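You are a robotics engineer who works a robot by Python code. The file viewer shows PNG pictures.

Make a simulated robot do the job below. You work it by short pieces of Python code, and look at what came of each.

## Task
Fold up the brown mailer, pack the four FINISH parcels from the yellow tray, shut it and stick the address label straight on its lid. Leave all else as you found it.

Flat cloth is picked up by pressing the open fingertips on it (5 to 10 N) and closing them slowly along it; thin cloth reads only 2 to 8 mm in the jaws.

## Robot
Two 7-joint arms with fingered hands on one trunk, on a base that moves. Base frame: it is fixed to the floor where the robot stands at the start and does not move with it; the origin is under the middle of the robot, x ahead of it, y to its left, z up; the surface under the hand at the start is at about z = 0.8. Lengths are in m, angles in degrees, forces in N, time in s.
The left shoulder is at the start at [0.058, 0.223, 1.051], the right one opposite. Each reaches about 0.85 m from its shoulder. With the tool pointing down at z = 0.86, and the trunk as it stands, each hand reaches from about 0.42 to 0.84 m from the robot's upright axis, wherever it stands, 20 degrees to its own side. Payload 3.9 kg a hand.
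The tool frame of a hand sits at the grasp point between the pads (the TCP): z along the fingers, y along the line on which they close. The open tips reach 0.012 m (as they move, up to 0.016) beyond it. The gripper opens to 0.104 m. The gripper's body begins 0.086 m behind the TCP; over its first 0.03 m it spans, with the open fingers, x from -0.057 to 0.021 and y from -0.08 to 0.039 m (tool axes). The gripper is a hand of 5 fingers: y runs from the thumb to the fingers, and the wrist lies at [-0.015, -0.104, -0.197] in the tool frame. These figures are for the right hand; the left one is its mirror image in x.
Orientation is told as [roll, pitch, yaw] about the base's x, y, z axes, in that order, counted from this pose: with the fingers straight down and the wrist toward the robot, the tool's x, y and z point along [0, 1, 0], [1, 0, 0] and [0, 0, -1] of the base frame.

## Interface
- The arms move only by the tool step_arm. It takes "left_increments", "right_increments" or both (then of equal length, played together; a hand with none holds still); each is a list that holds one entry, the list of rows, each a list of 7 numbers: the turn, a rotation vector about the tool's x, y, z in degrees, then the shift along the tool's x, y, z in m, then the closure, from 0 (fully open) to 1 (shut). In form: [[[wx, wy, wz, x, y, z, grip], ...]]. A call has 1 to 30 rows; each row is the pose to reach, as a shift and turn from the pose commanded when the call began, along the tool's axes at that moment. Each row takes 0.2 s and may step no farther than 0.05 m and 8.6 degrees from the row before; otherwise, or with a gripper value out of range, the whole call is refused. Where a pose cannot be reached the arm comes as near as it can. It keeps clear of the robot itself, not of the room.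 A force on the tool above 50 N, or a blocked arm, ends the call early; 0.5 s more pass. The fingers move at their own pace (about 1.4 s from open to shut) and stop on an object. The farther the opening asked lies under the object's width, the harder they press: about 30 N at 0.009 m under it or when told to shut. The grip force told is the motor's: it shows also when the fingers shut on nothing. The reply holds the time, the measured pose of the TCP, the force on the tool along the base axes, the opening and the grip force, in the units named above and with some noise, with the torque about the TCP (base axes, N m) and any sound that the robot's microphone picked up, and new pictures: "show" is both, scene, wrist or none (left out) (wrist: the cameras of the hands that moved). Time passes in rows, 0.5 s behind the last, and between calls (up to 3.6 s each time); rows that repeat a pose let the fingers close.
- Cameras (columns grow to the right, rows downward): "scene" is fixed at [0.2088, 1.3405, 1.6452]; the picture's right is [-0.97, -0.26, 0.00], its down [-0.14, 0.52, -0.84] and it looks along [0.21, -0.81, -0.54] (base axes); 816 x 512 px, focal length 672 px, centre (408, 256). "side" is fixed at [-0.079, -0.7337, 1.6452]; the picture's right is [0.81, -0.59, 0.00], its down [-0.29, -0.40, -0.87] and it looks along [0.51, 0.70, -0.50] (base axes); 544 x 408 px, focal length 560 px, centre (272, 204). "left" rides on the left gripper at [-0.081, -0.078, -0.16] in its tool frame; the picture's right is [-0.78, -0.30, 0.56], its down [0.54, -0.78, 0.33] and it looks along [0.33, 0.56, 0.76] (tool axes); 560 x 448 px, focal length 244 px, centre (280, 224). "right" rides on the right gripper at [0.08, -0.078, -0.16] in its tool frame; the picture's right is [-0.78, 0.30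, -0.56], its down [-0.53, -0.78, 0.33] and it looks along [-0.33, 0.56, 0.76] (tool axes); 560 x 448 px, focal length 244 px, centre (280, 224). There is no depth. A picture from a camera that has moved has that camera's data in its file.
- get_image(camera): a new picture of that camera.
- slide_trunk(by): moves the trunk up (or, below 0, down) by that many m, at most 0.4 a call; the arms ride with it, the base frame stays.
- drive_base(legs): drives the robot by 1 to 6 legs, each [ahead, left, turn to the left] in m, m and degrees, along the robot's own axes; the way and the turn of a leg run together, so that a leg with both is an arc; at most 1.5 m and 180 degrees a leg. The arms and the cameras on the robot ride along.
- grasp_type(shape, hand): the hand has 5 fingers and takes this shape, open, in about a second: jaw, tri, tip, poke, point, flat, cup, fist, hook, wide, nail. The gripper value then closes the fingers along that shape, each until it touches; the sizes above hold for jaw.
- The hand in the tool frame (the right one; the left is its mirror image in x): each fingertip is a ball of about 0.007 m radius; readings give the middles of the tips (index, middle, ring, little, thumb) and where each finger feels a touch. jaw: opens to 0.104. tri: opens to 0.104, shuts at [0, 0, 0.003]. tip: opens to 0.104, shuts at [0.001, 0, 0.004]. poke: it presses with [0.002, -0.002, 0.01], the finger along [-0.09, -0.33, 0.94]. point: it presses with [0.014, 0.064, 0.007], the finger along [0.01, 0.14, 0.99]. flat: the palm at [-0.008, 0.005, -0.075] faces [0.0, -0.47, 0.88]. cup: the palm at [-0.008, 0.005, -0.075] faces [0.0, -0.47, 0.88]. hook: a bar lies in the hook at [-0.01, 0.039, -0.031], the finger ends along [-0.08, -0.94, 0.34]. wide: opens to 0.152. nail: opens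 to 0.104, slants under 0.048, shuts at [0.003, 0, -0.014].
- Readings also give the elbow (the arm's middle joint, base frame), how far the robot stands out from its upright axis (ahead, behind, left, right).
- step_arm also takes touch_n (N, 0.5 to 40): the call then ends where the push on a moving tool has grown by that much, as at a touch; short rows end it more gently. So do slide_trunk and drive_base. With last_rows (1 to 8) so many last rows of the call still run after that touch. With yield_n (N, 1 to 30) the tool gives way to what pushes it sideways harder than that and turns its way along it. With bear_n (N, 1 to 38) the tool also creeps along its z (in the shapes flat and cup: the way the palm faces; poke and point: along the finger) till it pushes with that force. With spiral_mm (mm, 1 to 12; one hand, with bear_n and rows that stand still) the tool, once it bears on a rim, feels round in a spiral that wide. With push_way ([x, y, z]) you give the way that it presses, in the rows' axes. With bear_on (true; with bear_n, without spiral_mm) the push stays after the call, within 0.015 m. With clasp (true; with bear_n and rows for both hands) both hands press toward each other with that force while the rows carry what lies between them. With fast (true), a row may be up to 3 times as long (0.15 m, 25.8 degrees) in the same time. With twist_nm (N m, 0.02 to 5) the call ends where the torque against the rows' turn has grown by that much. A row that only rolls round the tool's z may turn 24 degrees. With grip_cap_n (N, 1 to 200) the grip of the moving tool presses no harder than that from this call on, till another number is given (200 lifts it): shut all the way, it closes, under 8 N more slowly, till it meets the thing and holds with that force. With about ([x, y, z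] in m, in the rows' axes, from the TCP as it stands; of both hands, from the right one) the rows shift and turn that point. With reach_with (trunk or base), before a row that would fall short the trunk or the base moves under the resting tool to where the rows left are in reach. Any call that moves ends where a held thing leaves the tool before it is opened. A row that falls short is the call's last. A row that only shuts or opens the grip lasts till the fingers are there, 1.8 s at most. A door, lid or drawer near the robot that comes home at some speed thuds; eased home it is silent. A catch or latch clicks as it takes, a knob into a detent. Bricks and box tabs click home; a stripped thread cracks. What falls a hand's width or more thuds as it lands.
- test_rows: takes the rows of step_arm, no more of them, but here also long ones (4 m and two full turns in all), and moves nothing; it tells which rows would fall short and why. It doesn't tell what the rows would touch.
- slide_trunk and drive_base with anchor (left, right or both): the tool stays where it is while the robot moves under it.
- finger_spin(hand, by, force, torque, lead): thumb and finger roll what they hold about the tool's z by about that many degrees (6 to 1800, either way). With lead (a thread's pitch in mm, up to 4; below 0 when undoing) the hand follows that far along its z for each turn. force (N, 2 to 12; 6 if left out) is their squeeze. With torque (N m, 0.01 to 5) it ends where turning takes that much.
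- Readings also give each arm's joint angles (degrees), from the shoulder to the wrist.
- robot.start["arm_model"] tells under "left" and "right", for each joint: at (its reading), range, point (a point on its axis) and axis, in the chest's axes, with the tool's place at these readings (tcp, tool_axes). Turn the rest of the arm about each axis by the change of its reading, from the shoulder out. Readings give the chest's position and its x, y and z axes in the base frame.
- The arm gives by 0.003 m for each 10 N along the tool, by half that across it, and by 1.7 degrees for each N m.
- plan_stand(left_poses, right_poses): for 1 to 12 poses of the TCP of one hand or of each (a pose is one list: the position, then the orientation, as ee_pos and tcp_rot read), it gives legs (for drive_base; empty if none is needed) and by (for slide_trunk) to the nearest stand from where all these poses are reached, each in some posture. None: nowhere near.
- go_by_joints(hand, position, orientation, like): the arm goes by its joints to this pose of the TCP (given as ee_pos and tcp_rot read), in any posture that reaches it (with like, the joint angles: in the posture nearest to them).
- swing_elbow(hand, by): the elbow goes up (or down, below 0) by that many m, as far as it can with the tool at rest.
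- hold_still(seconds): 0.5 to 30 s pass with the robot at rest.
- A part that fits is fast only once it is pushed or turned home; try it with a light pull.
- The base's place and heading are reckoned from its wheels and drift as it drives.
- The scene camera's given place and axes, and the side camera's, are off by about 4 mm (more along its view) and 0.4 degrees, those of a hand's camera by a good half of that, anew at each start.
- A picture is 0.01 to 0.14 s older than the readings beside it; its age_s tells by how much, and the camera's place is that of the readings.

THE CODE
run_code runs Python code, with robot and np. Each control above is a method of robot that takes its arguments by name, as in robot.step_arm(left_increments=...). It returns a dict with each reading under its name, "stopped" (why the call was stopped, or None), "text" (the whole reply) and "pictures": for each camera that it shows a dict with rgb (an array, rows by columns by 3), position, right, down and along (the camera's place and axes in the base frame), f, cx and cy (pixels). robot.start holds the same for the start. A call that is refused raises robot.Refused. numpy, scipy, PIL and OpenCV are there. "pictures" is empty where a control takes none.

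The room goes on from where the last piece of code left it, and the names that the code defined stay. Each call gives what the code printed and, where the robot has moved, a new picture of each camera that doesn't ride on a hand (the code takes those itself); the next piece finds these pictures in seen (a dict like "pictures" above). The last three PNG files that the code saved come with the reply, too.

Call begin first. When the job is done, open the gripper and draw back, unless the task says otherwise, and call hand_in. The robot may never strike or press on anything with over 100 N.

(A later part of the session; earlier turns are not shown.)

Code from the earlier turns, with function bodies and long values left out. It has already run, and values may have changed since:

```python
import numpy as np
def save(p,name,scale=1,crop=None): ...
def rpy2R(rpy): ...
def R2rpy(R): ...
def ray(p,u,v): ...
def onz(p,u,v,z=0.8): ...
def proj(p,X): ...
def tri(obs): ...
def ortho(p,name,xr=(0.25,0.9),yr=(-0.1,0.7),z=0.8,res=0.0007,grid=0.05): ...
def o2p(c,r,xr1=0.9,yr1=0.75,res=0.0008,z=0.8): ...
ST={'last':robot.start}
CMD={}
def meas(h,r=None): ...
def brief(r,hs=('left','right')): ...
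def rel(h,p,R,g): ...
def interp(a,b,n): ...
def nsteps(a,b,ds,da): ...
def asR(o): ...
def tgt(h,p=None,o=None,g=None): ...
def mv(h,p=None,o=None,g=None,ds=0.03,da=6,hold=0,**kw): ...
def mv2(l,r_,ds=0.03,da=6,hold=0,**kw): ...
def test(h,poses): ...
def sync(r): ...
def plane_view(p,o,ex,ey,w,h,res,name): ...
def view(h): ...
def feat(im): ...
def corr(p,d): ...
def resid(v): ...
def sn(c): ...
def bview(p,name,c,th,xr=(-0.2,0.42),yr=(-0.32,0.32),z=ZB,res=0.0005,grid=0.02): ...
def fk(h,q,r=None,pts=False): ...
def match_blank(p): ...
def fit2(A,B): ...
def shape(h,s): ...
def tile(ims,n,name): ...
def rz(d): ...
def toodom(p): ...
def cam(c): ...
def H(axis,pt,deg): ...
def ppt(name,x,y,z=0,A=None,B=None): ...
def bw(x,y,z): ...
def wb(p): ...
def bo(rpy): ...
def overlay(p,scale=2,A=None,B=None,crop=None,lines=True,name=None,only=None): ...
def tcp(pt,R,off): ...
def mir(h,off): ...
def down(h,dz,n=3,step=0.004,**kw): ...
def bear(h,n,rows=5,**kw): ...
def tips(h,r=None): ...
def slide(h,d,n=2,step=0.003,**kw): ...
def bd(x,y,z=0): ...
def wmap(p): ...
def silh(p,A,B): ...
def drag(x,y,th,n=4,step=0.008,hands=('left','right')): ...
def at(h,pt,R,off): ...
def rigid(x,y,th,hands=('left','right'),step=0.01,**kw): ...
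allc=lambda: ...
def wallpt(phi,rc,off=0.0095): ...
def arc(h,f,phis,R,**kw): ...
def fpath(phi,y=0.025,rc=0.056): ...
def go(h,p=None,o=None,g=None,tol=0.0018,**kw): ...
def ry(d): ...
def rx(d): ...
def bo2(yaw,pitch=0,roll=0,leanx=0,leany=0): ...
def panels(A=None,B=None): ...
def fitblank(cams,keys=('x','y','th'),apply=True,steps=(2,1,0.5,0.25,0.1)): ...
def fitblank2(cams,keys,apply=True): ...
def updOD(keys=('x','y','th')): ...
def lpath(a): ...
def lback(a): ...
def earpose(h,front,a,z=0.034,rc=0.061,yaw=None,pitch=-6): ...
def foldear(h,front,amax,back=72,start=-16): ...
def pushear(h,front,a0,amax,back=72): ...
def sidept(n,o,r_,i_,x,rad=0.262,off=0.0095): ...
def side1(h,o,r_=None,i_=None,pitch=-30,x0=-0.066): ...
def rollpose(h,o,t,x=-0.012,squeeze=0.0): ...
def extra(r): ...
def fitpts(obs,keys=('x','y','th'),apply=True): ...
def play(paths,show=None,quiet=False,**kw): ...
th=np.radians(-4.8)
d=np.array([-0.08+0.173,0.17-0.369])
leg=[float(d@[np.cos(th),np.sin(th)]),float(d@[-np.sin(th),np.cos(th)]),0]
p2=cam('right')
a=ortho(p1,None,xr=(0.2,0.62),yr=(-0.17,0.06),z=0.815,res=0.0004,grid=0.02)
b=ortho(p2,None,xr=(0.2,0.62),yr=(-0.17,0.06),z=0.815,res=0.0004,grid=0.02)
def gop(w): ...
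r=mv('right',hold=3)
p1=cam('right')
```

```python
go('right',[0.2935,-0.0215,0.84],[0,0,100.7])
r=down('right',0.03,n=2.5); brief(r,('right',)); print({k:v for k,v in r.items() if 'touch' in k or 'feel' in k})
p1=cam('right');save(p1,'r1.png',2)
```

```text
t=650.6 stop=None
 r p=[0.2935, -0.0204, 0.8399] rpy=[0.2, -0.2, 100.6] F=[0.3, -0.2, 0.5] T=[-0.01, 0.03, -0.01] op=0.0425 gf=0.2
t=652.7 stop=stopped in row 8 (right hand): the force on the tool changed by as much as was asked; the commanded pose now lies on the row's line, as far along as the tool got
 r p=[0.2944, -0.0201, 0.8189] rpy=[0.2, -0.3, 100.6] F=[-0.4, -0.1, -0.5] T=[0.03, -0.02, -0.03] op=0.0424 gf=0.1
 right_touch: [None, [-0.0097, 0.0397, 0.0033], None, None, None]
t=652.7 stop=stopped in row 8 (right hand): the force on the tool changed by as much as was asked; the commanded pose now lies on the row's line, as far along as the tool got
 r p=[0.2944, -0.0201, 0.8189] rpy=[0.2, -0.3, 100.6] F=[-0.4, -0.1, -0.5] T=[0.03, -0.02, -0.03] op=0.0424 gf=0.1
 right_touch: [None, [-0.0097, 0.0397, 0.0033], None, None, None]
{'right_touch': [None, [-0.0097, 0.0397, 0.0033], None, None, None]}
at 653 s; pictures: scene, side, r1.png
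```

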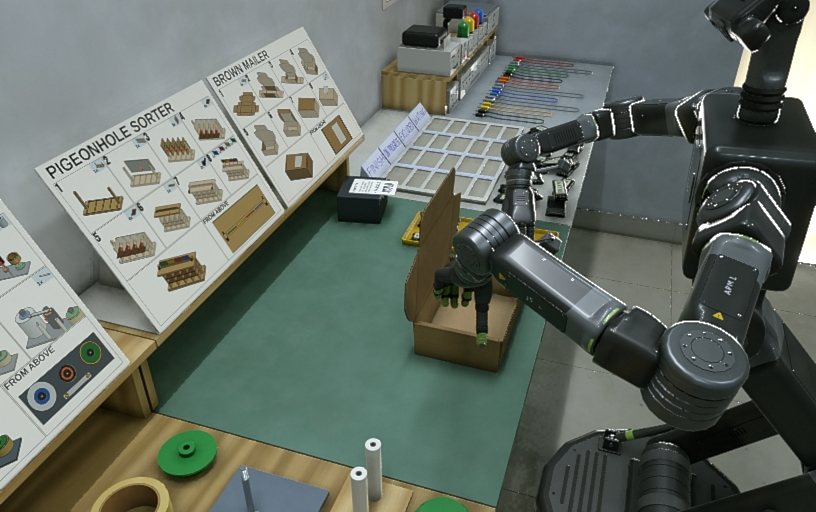

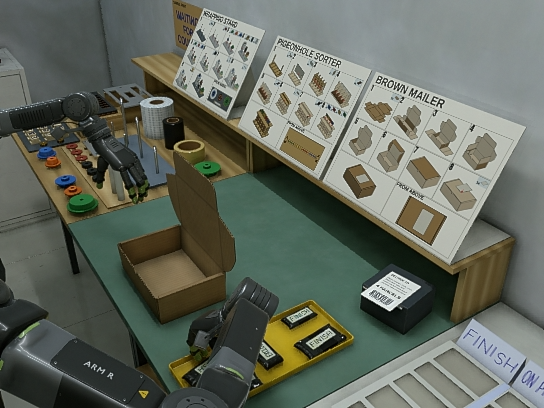

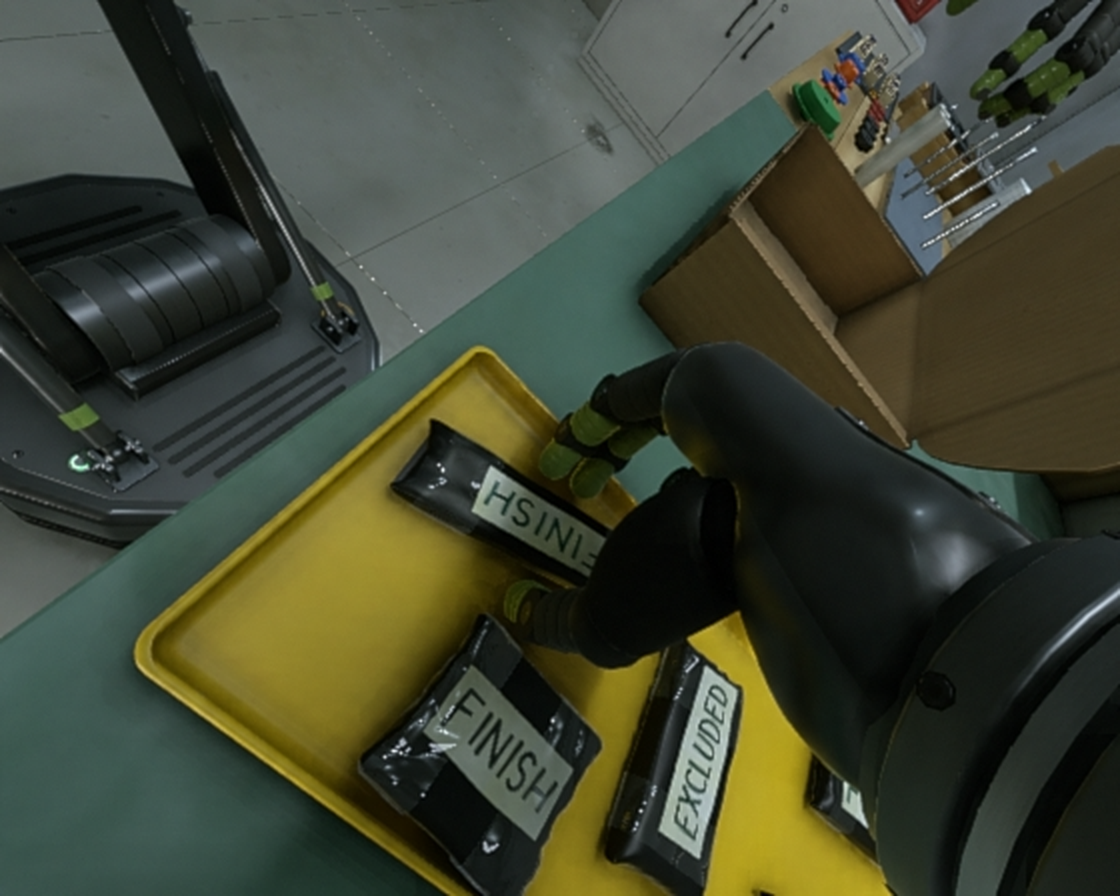

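```python
r=mv('right',CMD['right'][0]+[0,-0.001,0],g=gop(0.036),hold=2)
r=down('right',0.008,n=2.5,step=0.002)
z=meas('right')[0][2]
r=mv('right',CMD['right'][0]+[0,0,0.001],quiet=True)
r=mv('right',g=1.0,hold=3,grip_cap_n=8)
r=mv('right',CMD['right'][0]+[0,0,0.04],ds=0.008,hold=1)
p1=cam('right');save(p1,'r1.png',2)
```

```text
t=656.0 stop=None
 r p=[0.2936, -0.0198, 0.8192] rpy=[0.2, -0.2, 100.6] F=[-0.7, -0.4, 0.6] T=[-0.03, -0.01, 0.02] op=0.0367 gf=0.0
t=657.3 stop=stopped in row 4 (right hand): the force on the tool changed by as much as was asked; the commanded pose now lies on the row's line, as far along as the tool got
 r p=[0.2922, -0.0195, 0.817] rpy=[0.2, -0.3, 100.6] F=[0.0, -0.5, 0.9] T=[0.05, -0.01, -0.01] op=0.0367 gf=0.1
 right_touch: [None, [-0.009, 0.0419, 0.0007], None, None, None]
t=659.3 stop=None
 r p=[0.2927, -0.019, 0.8175] rpy=[0.2, -0.2, 100.6] F=[-0.8, -0.8, 0.7] T=[0.05, 0.02, 0.02] op=0.0283 gf=8.0
 right_touch: [[0.0094, 0.0151, 0.0043], [-0.0076, 0.0157, 0.0048], None, None, [-0.0002, -0.0165, 0.0029]]
t=660.8 stop=None
 r p=[0.2938, -0.0208, 0.8581] rpy=[0.2, -0.2, 100.6] F=[0.3, -0.1, -0.7] T=[-0.02, -0.04, 0.01] op=0.0283 gf=7.6
 right_touch: [[0.0088, 0.0149, 0.0048], [-0.0091, 0.0144, 0.0048], None, None, [0.0001, -0.0164, 0.0026]]
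at 661 s; pictures: scene, side, r1.png
```

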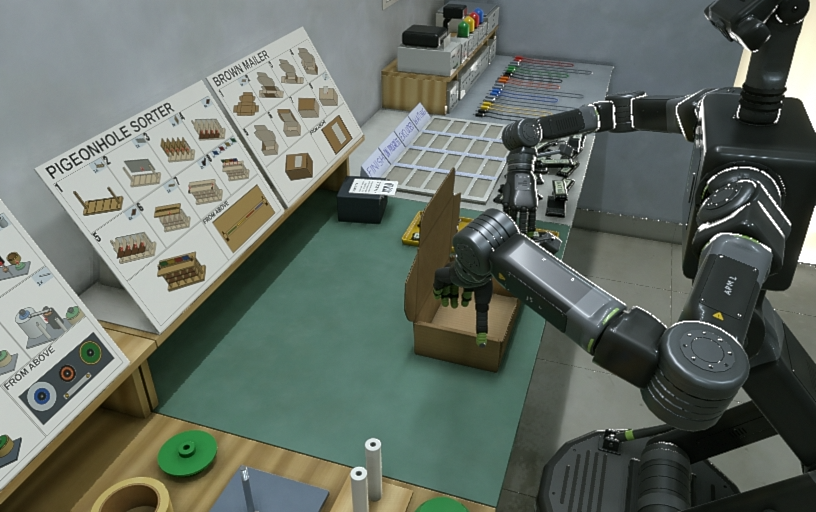

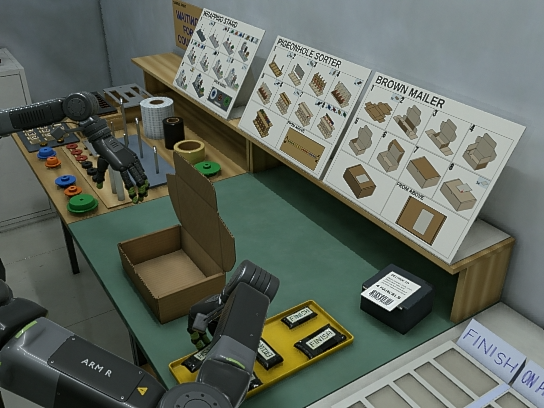

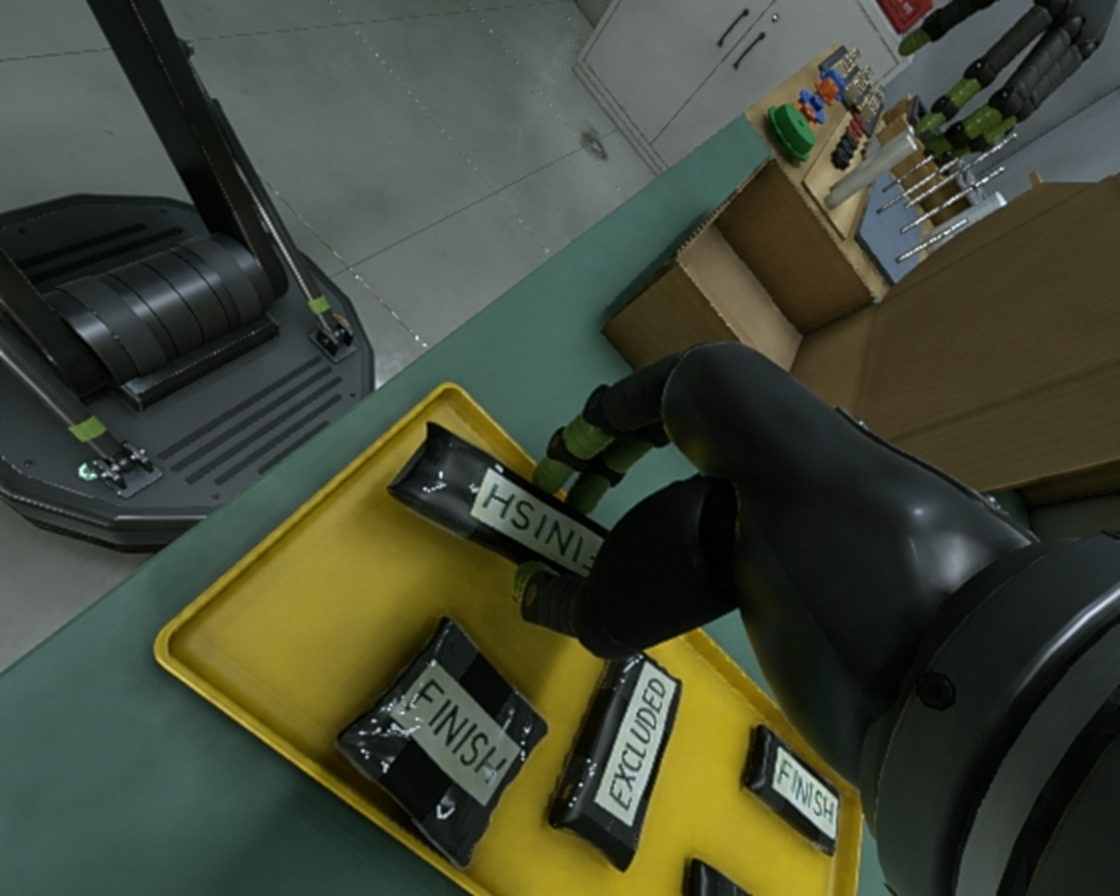

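```python
go('left',bw(-0.04,0.25,0.19),bo2(-60,5))
mv('right',[0.30,0.0,0.93],ds=0.02)
mv('right',bw(-0.02,-0.12,0.13),bo2(90,0,0,-4),ds=0.02)
mv('right',bw(0.0,0.04,0.115),bo2(90,0,0,-4),ds=0.015,hold=1)
C=allc()
overlay(C[3],2,name='r1.png'); overlay(C[2],2,name='l1.png')
```

```text
t=664.6 stop=None
 l p=[0.3484, 0.5218, 0.9914] rpy=[-0.2, 4.8, -64.9] F=[-0.2, -0.1, 0.0] T=[0.02, 0.0, 0.01] op=0.0973 gf=0.1
 right_touch: [[0.0084, 0.0146, 0.0052], [-0.0096, 0.0149, 0.0046], None, None, [-0.0001, -0.0171, 0.0028]]
t=665.9 stop=None
 r p=[0.3003, 0.0014, 0.9304] rpy=[0.1, 0.1, 100.6] F=[-0.4, -0.7, -0.5] T=[-0.02, 0.03, -0.01] op=0.0288 gf=8.6
 right_touch: [[0.0091, 0.0156, 0.0046], [-0.0091, 0.0147, 0.0051], None, None, [0.0001, -0.0172, 0.0032]]
t=668.0 stop=None
 r p=[0.3376, 0.1515, 0.9295] rpy=[-4.0, 0.2, 85.0] F=[1.1, 0.4, -0.6] T=[0.03, 0.01, -0.05] op=0.0288 gf=7.5
 right_touch: [[0.0092, 0.0149, 0.0047], [-0.0091, 0.0157, 0.0046], None, None, [0.0, -0.0174, 0.0036]]
t=670.9 stop=None
 r p=[0.3723, 0.3088, 0.9138] rpy=[-4.1, 0.1, 85.0] F=[1.1, -0.6, 0.2] T=[0.0, -0.04, -0.02] op=0.0272 gf=7.9
 right_touch: [[0.0085, 0.0146, 0.006], [-0.0087, 0.0149, 0.0058], None, None, [0.0004, -0.0172, 0.0041]]
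at 671 s; pictures: scene, side, r1.png, l1.png
```

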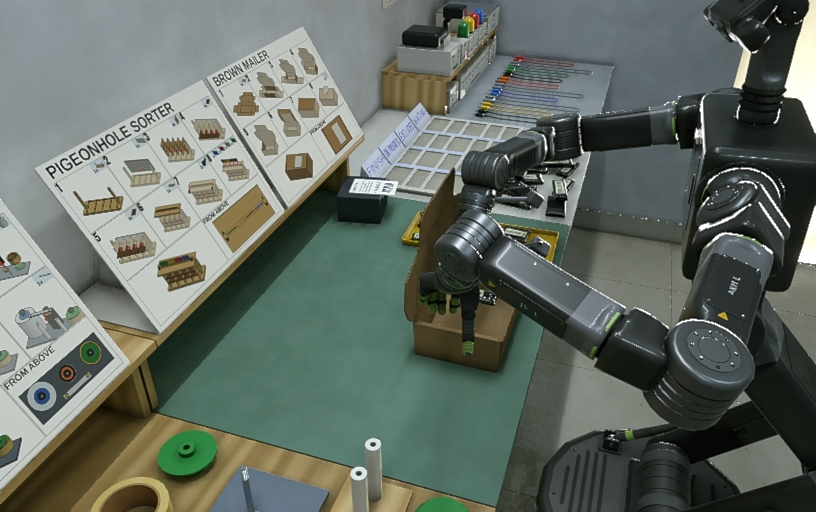

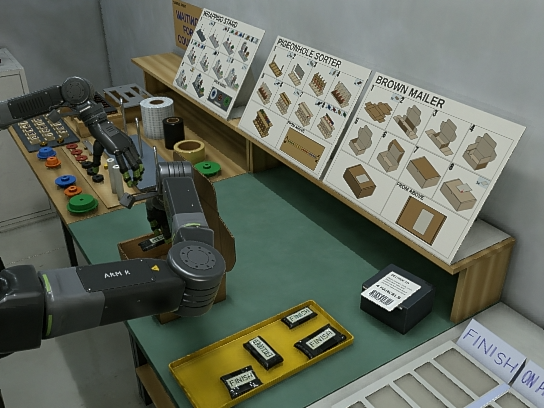

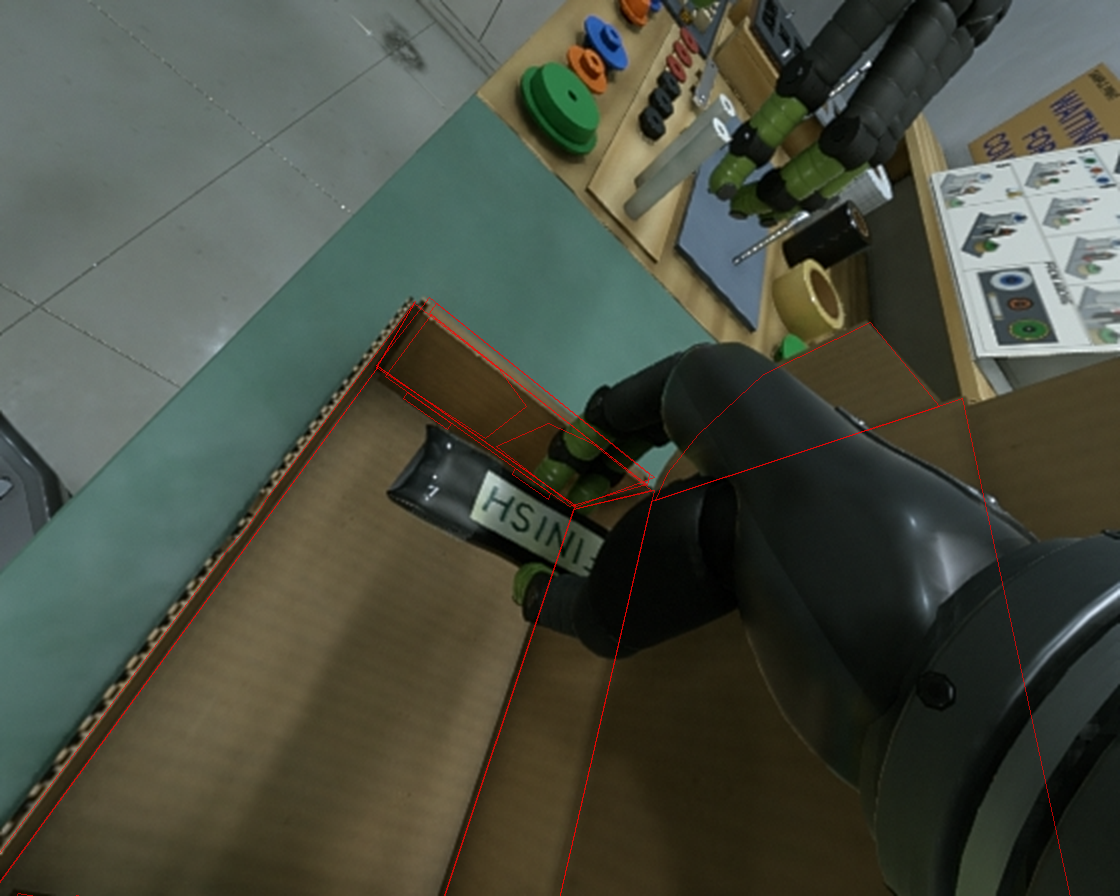

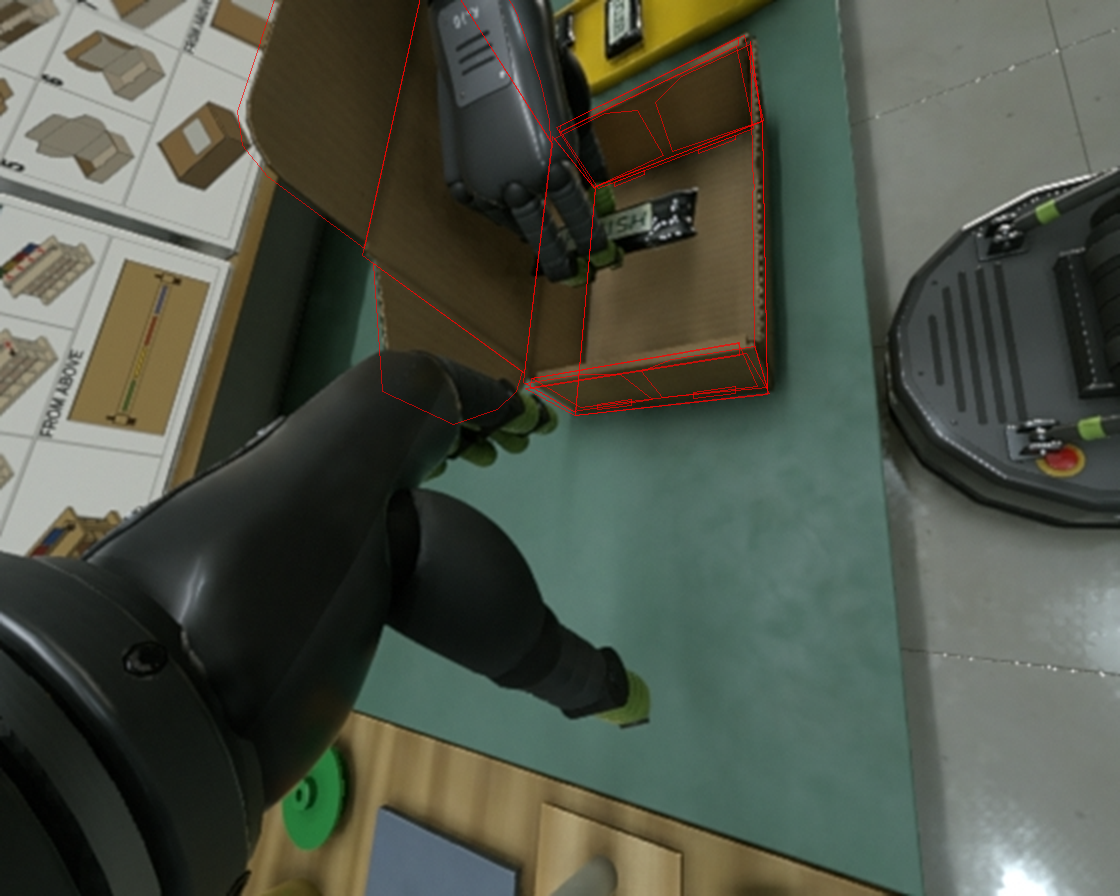

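```python
mv('right',bw(0.004,0.05,0.035),bo2(90,0,0,-4),ds=0.015)
r=down('right',0.017,n=2)
r=mv('right',g=gop(0.042),hold=2)
r=mv('right',hold=1,quiet=True)
mv('right',bw(-0.005,0.04,0.12),ds=0.015,hold=1)
C=allc()
overlay(C[3],2,name='r1.png'); overlay(C[2],2,name='l1.png')
```

```text
t=675.0 stop=None
 r p=[0.3772, 0.3173, 0.8322] rpy=[-4.1, 0.1, 85.2] F=[1.0, -0.8, -0.1] T=[-0.02, 0.01, -0.01] op=0.0274 gf=7.9
 right_touch: [[0.0084, 0.015, 0.0054], [-0.0088, 0.0152, 0.0042], None, None, [-0.0004, -0.0171, 0.0037]]
t=676.4 stop=None
 r p=[0.379, 0.319, 0.8153] rpy=[-4.1, 0.1, 85.2] F=[0.6, 0.6, 1.3] T=[-0.01, 0.03, -0.03] op=0.0268 gf=7.9
 right_touch: [[0.0085, 0.015, 0.0054], [-0.0088, 0.015, 0.0046], None, None, [-0.0004, -0.0175, 0.0042]]
t=678.4 stop=None
 r p=[0.379, 0.319, 0.8148] rpy=[-4.1, 0.0, 85.1] F=[-0.2, -0.6, 0.6] T=[0.0, -0.01, 0.04] op=0.0416 gf=0.1
t=680.8 stop=None
 r p=[0.3671, 0.3127, 0.918] rpy=[-4.1, 0.0, 85.1] F=[-0.4, 0.4, -0.4] T=[-0.01, -0.03, -0.01] op=0.0416 gf=0.0
at 681 s; pictures: scene, side, r1.png, l1.png
```

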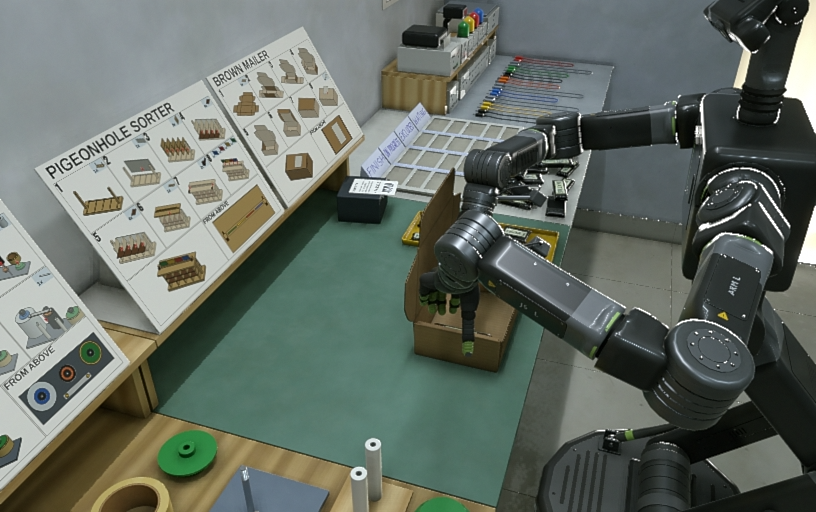

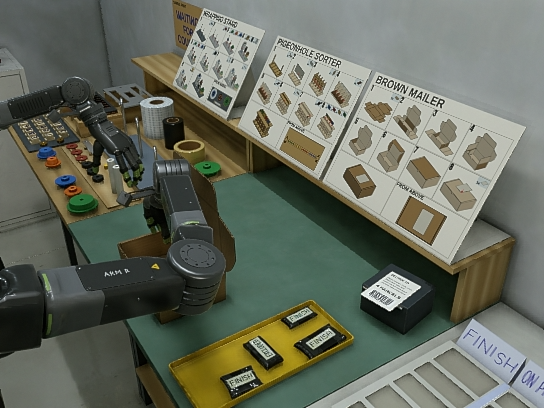

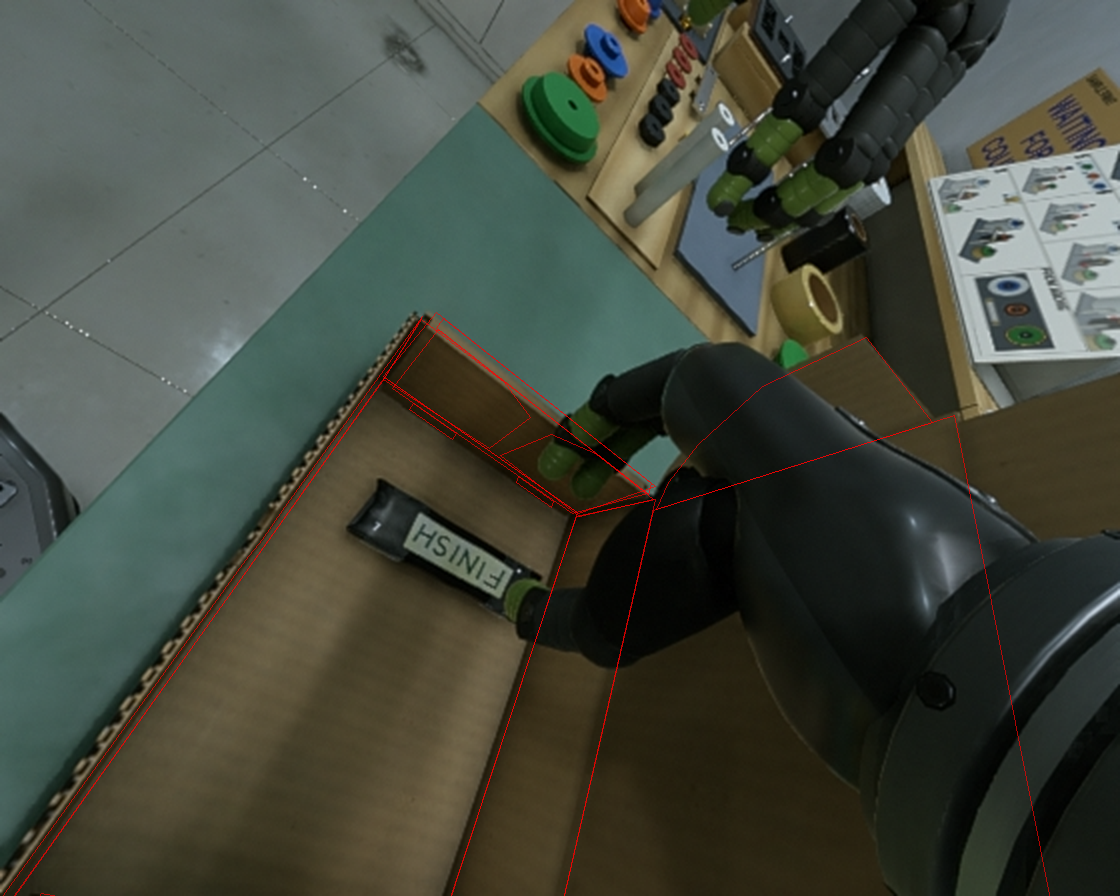

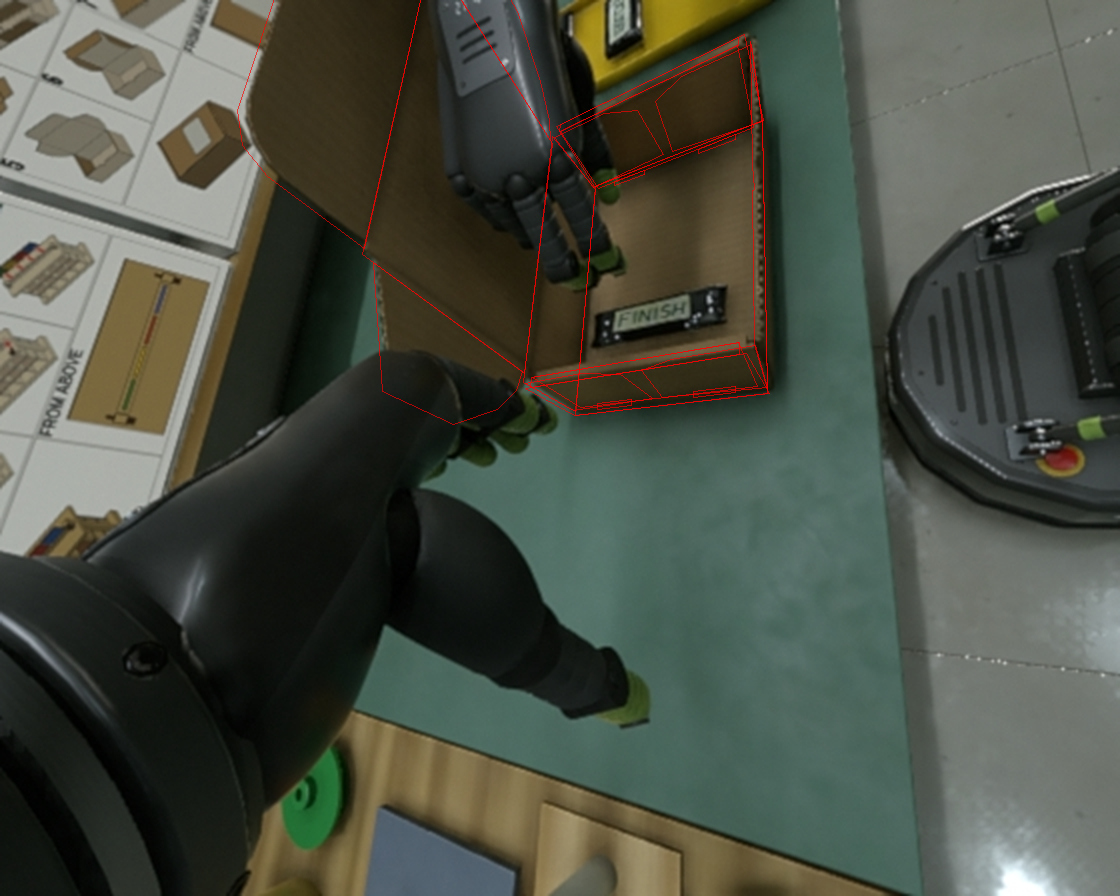

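```python
mv('right',bw(-0.03,-0.12,0.13),bo2(88),g=0.85,ds=0.03,quiet=True)
go('right',[0.320,-0.094,0.90],[0,0,81.6],g=0.85)
go('right',[0.320,-0.094,0.845],[0,0,81.6])
r=down('right',0.025,n=2,step=0.003)
r=slide('right',[-0.015,0.035,0],n=2,step=0.003)
CMD['right']=meas('right')
go('right',CMD['right'][0]+[0.03,0,0.04])
p1=cam('right');save(p1,'r1.png',2)
a=ortho(p1,'o.png',xr=(0.2,0.45),yr=(-0.17,0.06),z=0.813,res=0.0004,grid=0.02)
```

```text
t=687.2 stop=None
 r p=[0.3212, -0.0948, 0.8993] rpy=[0.0, 0.1, 81.7] F=[-0.4, -0.6, -0.8] T=[0.0, 0.0, 0.03] op=0.0161 gf=0.0
t=688.2 stop=None
 r p=[0.3198, -0.0937, 0.8453] rpy=[0.1, 0.2, 81.7] F=[0.1, 0.7, 0.4] T=[-0.01, -0.03, 0.01] op=0.0161 gf=0.1
t=690.4 stop=stopped in row 8 (right hand): the force on the tool changed by as much as was asked; the commanded pose now lies on the row's line, as far along as the tool got
 r p=[0.3211, -0.0957, 0.8286] rpy=[0.0, 0.1, 81.6] F=[0.0, -0.9, -0.5] T=[0.03, 0.02, 0.01] op=0.0162 gf=0.1
t=693.4 stop=None
 r p=[0.307, -0.0604, 0.8278] rpy=[0.0, 0.2, 81.7] F=[0.2, -0.7, 1.9] T=[-0.04, 0.03, 0.07] op=0.0152 gf=0.0
 right_touch: [None, None, None, None, [0.0043, -0.0196, 0.0125]]
t=694.7 stop=None
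 r p=[0.3359, -0.0589, 0.8665] rpy=[0.1, 0.2, 81.7] F=[-0.4, 0.9, -0.7] T=[0.04, 0.0, 0.02] op=0.0152 gf=0.0
at 695 s; pictures: scene, side, r1.png, o.png
```

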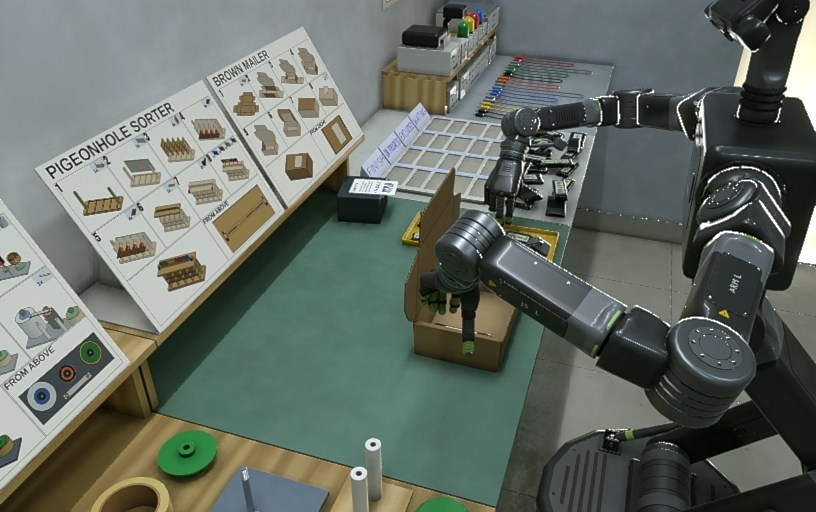

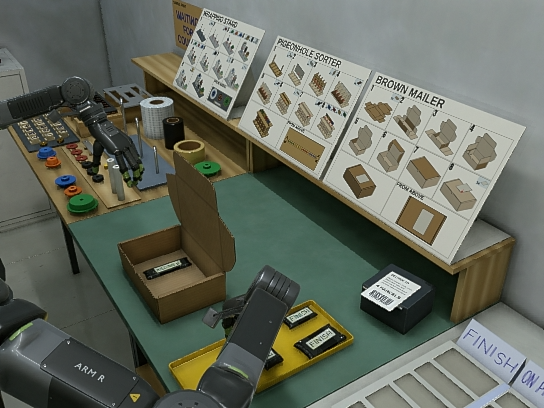

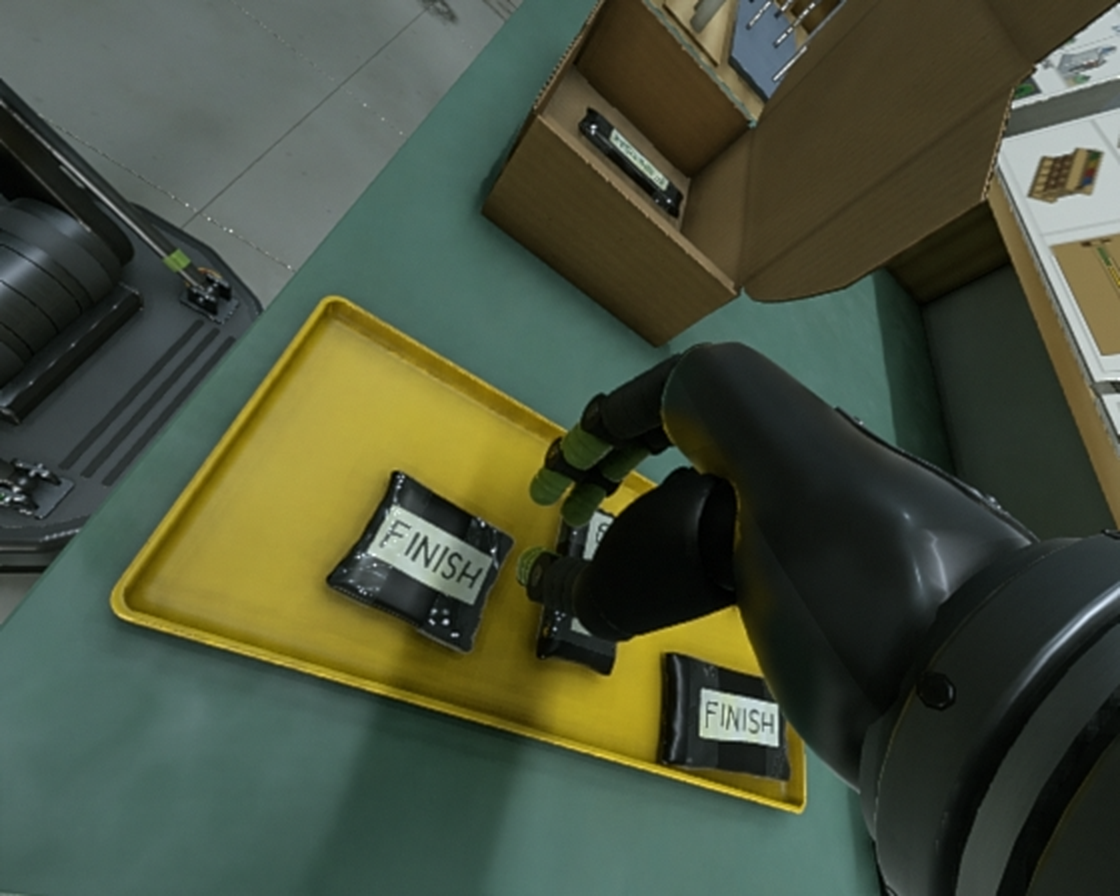

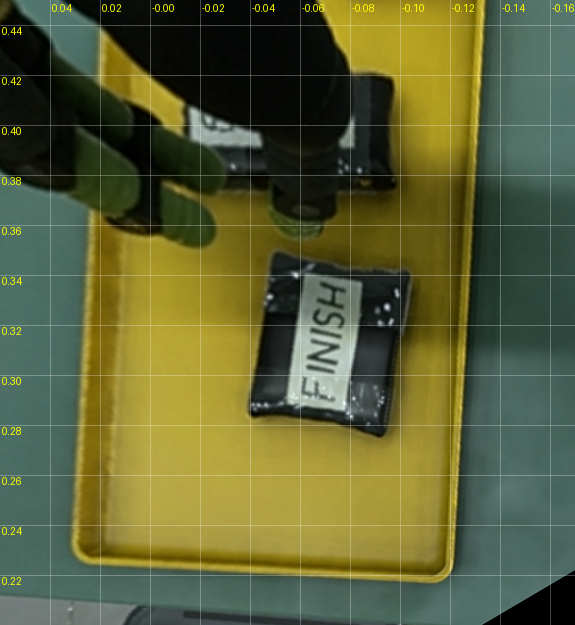

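```python
def pick(x,y,ang,w,clear=0.009,cap=8,z0=0.835):
    go('right',[x,y,0.86],[0,0,90+ang],g=gop(w+clear),quiet=True); mv('right',hold=2,quiet=True)
    go('right',[x,y,z0],[0,0,90+ang],quiet=True)
    r=down('right',z0-0.811,n=2.5,step=0.003)
    return r
def grab(cap=8):
    mv('right',CMD['right'][0]+[0,0,0.0005],quiet=True)
    r=mv('right',g=1.0,hold=3,grip_cap_n=cap)
    r=mv('right',CMD['right'][0]+[0,0,0.04],ds=0.008,hold=1)
    return r
pick(0.313,-0.071,-8,0.054)
grab(7)
p1=cam('right');save(p1,'r1.png',2)
```

```text
t=702.6 stop=stopped in row 8 (right hand): the force on the tool changed by as much as was asked; the commanded pose now lies on the row's line, as far along as the tool got
 r p=[0.3161, -0.0721, 0.8167] rpy=[0.1, -0.3, 82.1] F=[-0.2, -0.8, 0.4] T=[0.01, 0.0, 0.02] op=0.0636 gf=0.2
t=704.9 stop=None
 r p=[0.3164, -0.0716, 0.8171] rpy=[0.1, -0.3, 82.1] F=[-0.2, -0.2, 0.3] T=[-0.01, -0.03, -0.01] op=0.0500 gf=7.3
 right_touch: [[0.0097, 0.0276, 0.0055], [-0.008, 0.0271, 0.0052], None, None, [-0.0007, -0.0279, 0.0033]]
t=706.6 stop=None
 r p=[0.3159, -0.0707, 0.8549] rpy=[0.1, -0.3, 82.1] F=[0.2, 0.1, -0.2] T=[0.03, 0.03, 0.0] op=0.0504 gf=7.0
 right_touch: [[0.0084, 0.0269, 0.0036], [-0.0086, 0.0269, 0.0045], None, None, [0.0001, -0.0278, 0.004]]
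at 707 s; pictures: scene, side, r1.png
```

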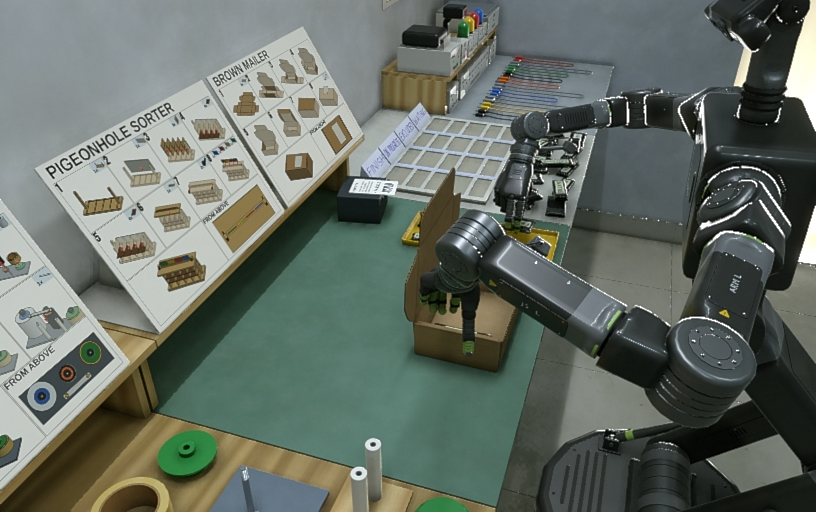

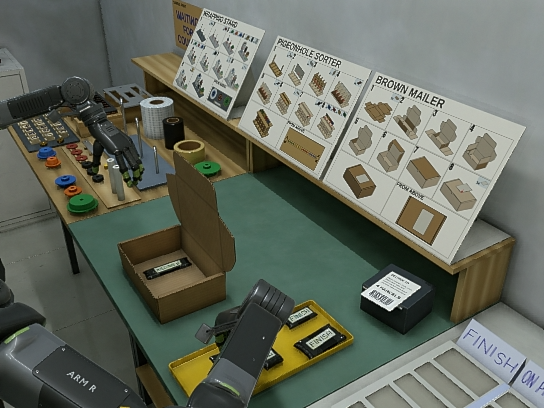

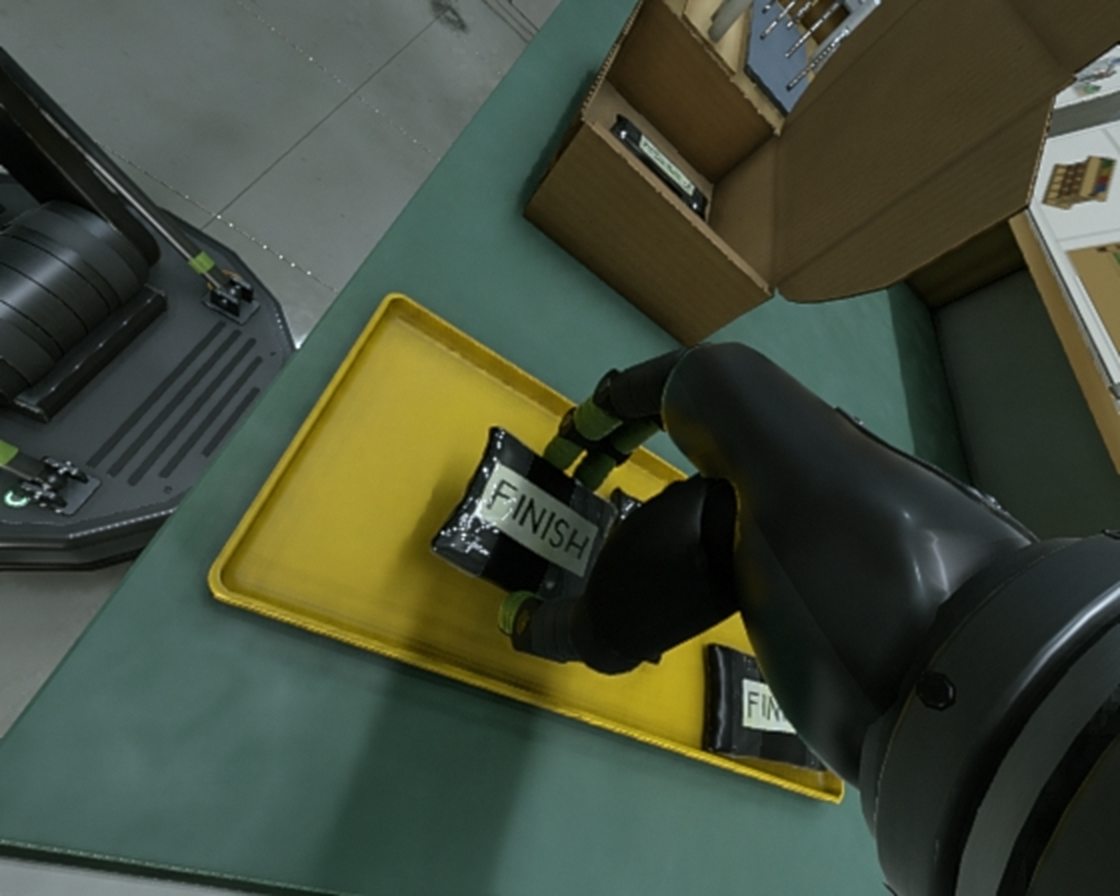

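```python
mv('right',[0.32,-0.03,0.93],ds=0.025,quiet=True)
mv('right',bw(-0.015,-0.12,0.125),bo2(90,0,0,-3,8),ds=0.025,quiet=True)
mv('right',bw(0.005,-0.05,0.11),ds=0.02,quiet=True)
mv('right',bw(0.008,-0.052,0.04),ds=0.012,touch_n=3)
r=down('right',0.022,n=2)
r=mv('right',g=gop(0.064),hold=2)
r=mv('right',hold=1,quiet=True)
mv('right',bw(-0.005,-0.04,0.12),ds=0.015,hold=1)
C=allc()
overlay(C[3],2,name='r1.png'); overlay(C[2],2,name='l1.png')
```

```text
t=716.9 stop=None
 r p=[0.3727, 0.2176, 0.8376] rpy=[-2.9, 7.9, 84.4] F=[1.2, -0.8, -0.9] T=[-0.01, 0.01, 0.01] op=0.0502 gf=7.0
 right_touch: [[0.0073, 0.0263, 0.0037], [-0.0078, 0.0264, 0.0056], None, None, [0.0, -0.0292, 0.0033]]
t=718.8 stop=stopped in row 6 (right hand): the force on the tool changed by as much as was asked; the commanded pose now lies on the row's line, as far along as the tool got
 r p=[0.3718, 0.2175, 0.8196] rpy=[-2.9, 7.9, 84.4] F=[0.6, -0.9, 0.5] T=[0.04, 0.0, -0.01] op=0.0501 gf=6.8
 right_touch: [[0.0091, 0.0281, 0.0061], [-0.0086, 0.0261, 0.0048], None, None, [-0.0001, -0.0295, 0.0045]]
t=720.8 stop=None
 r p=[0.3713, 0.2172, 0.8194] rpy=[-2.9, 8.0, 84.4] F=[-0.3, -1.5, 4.1] T=[0.17, 0.02, -0.01] op=0.0653 gf=0.1
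 right_touch: [[0.0131, 0.0443, 0.0112], None, None, None, None]
t=723.6 stop=None
 r p=[0.3564, 0.232, 0.9203] rpy=[-3.2, 8.2, 84.5] F=[0.3, -0.5, -0.2] T=[0.01, 0.03, 0.01] op=0.0652 gf=0.2
at 724 s; pictures: scene, side, r1.png, l1.png
```

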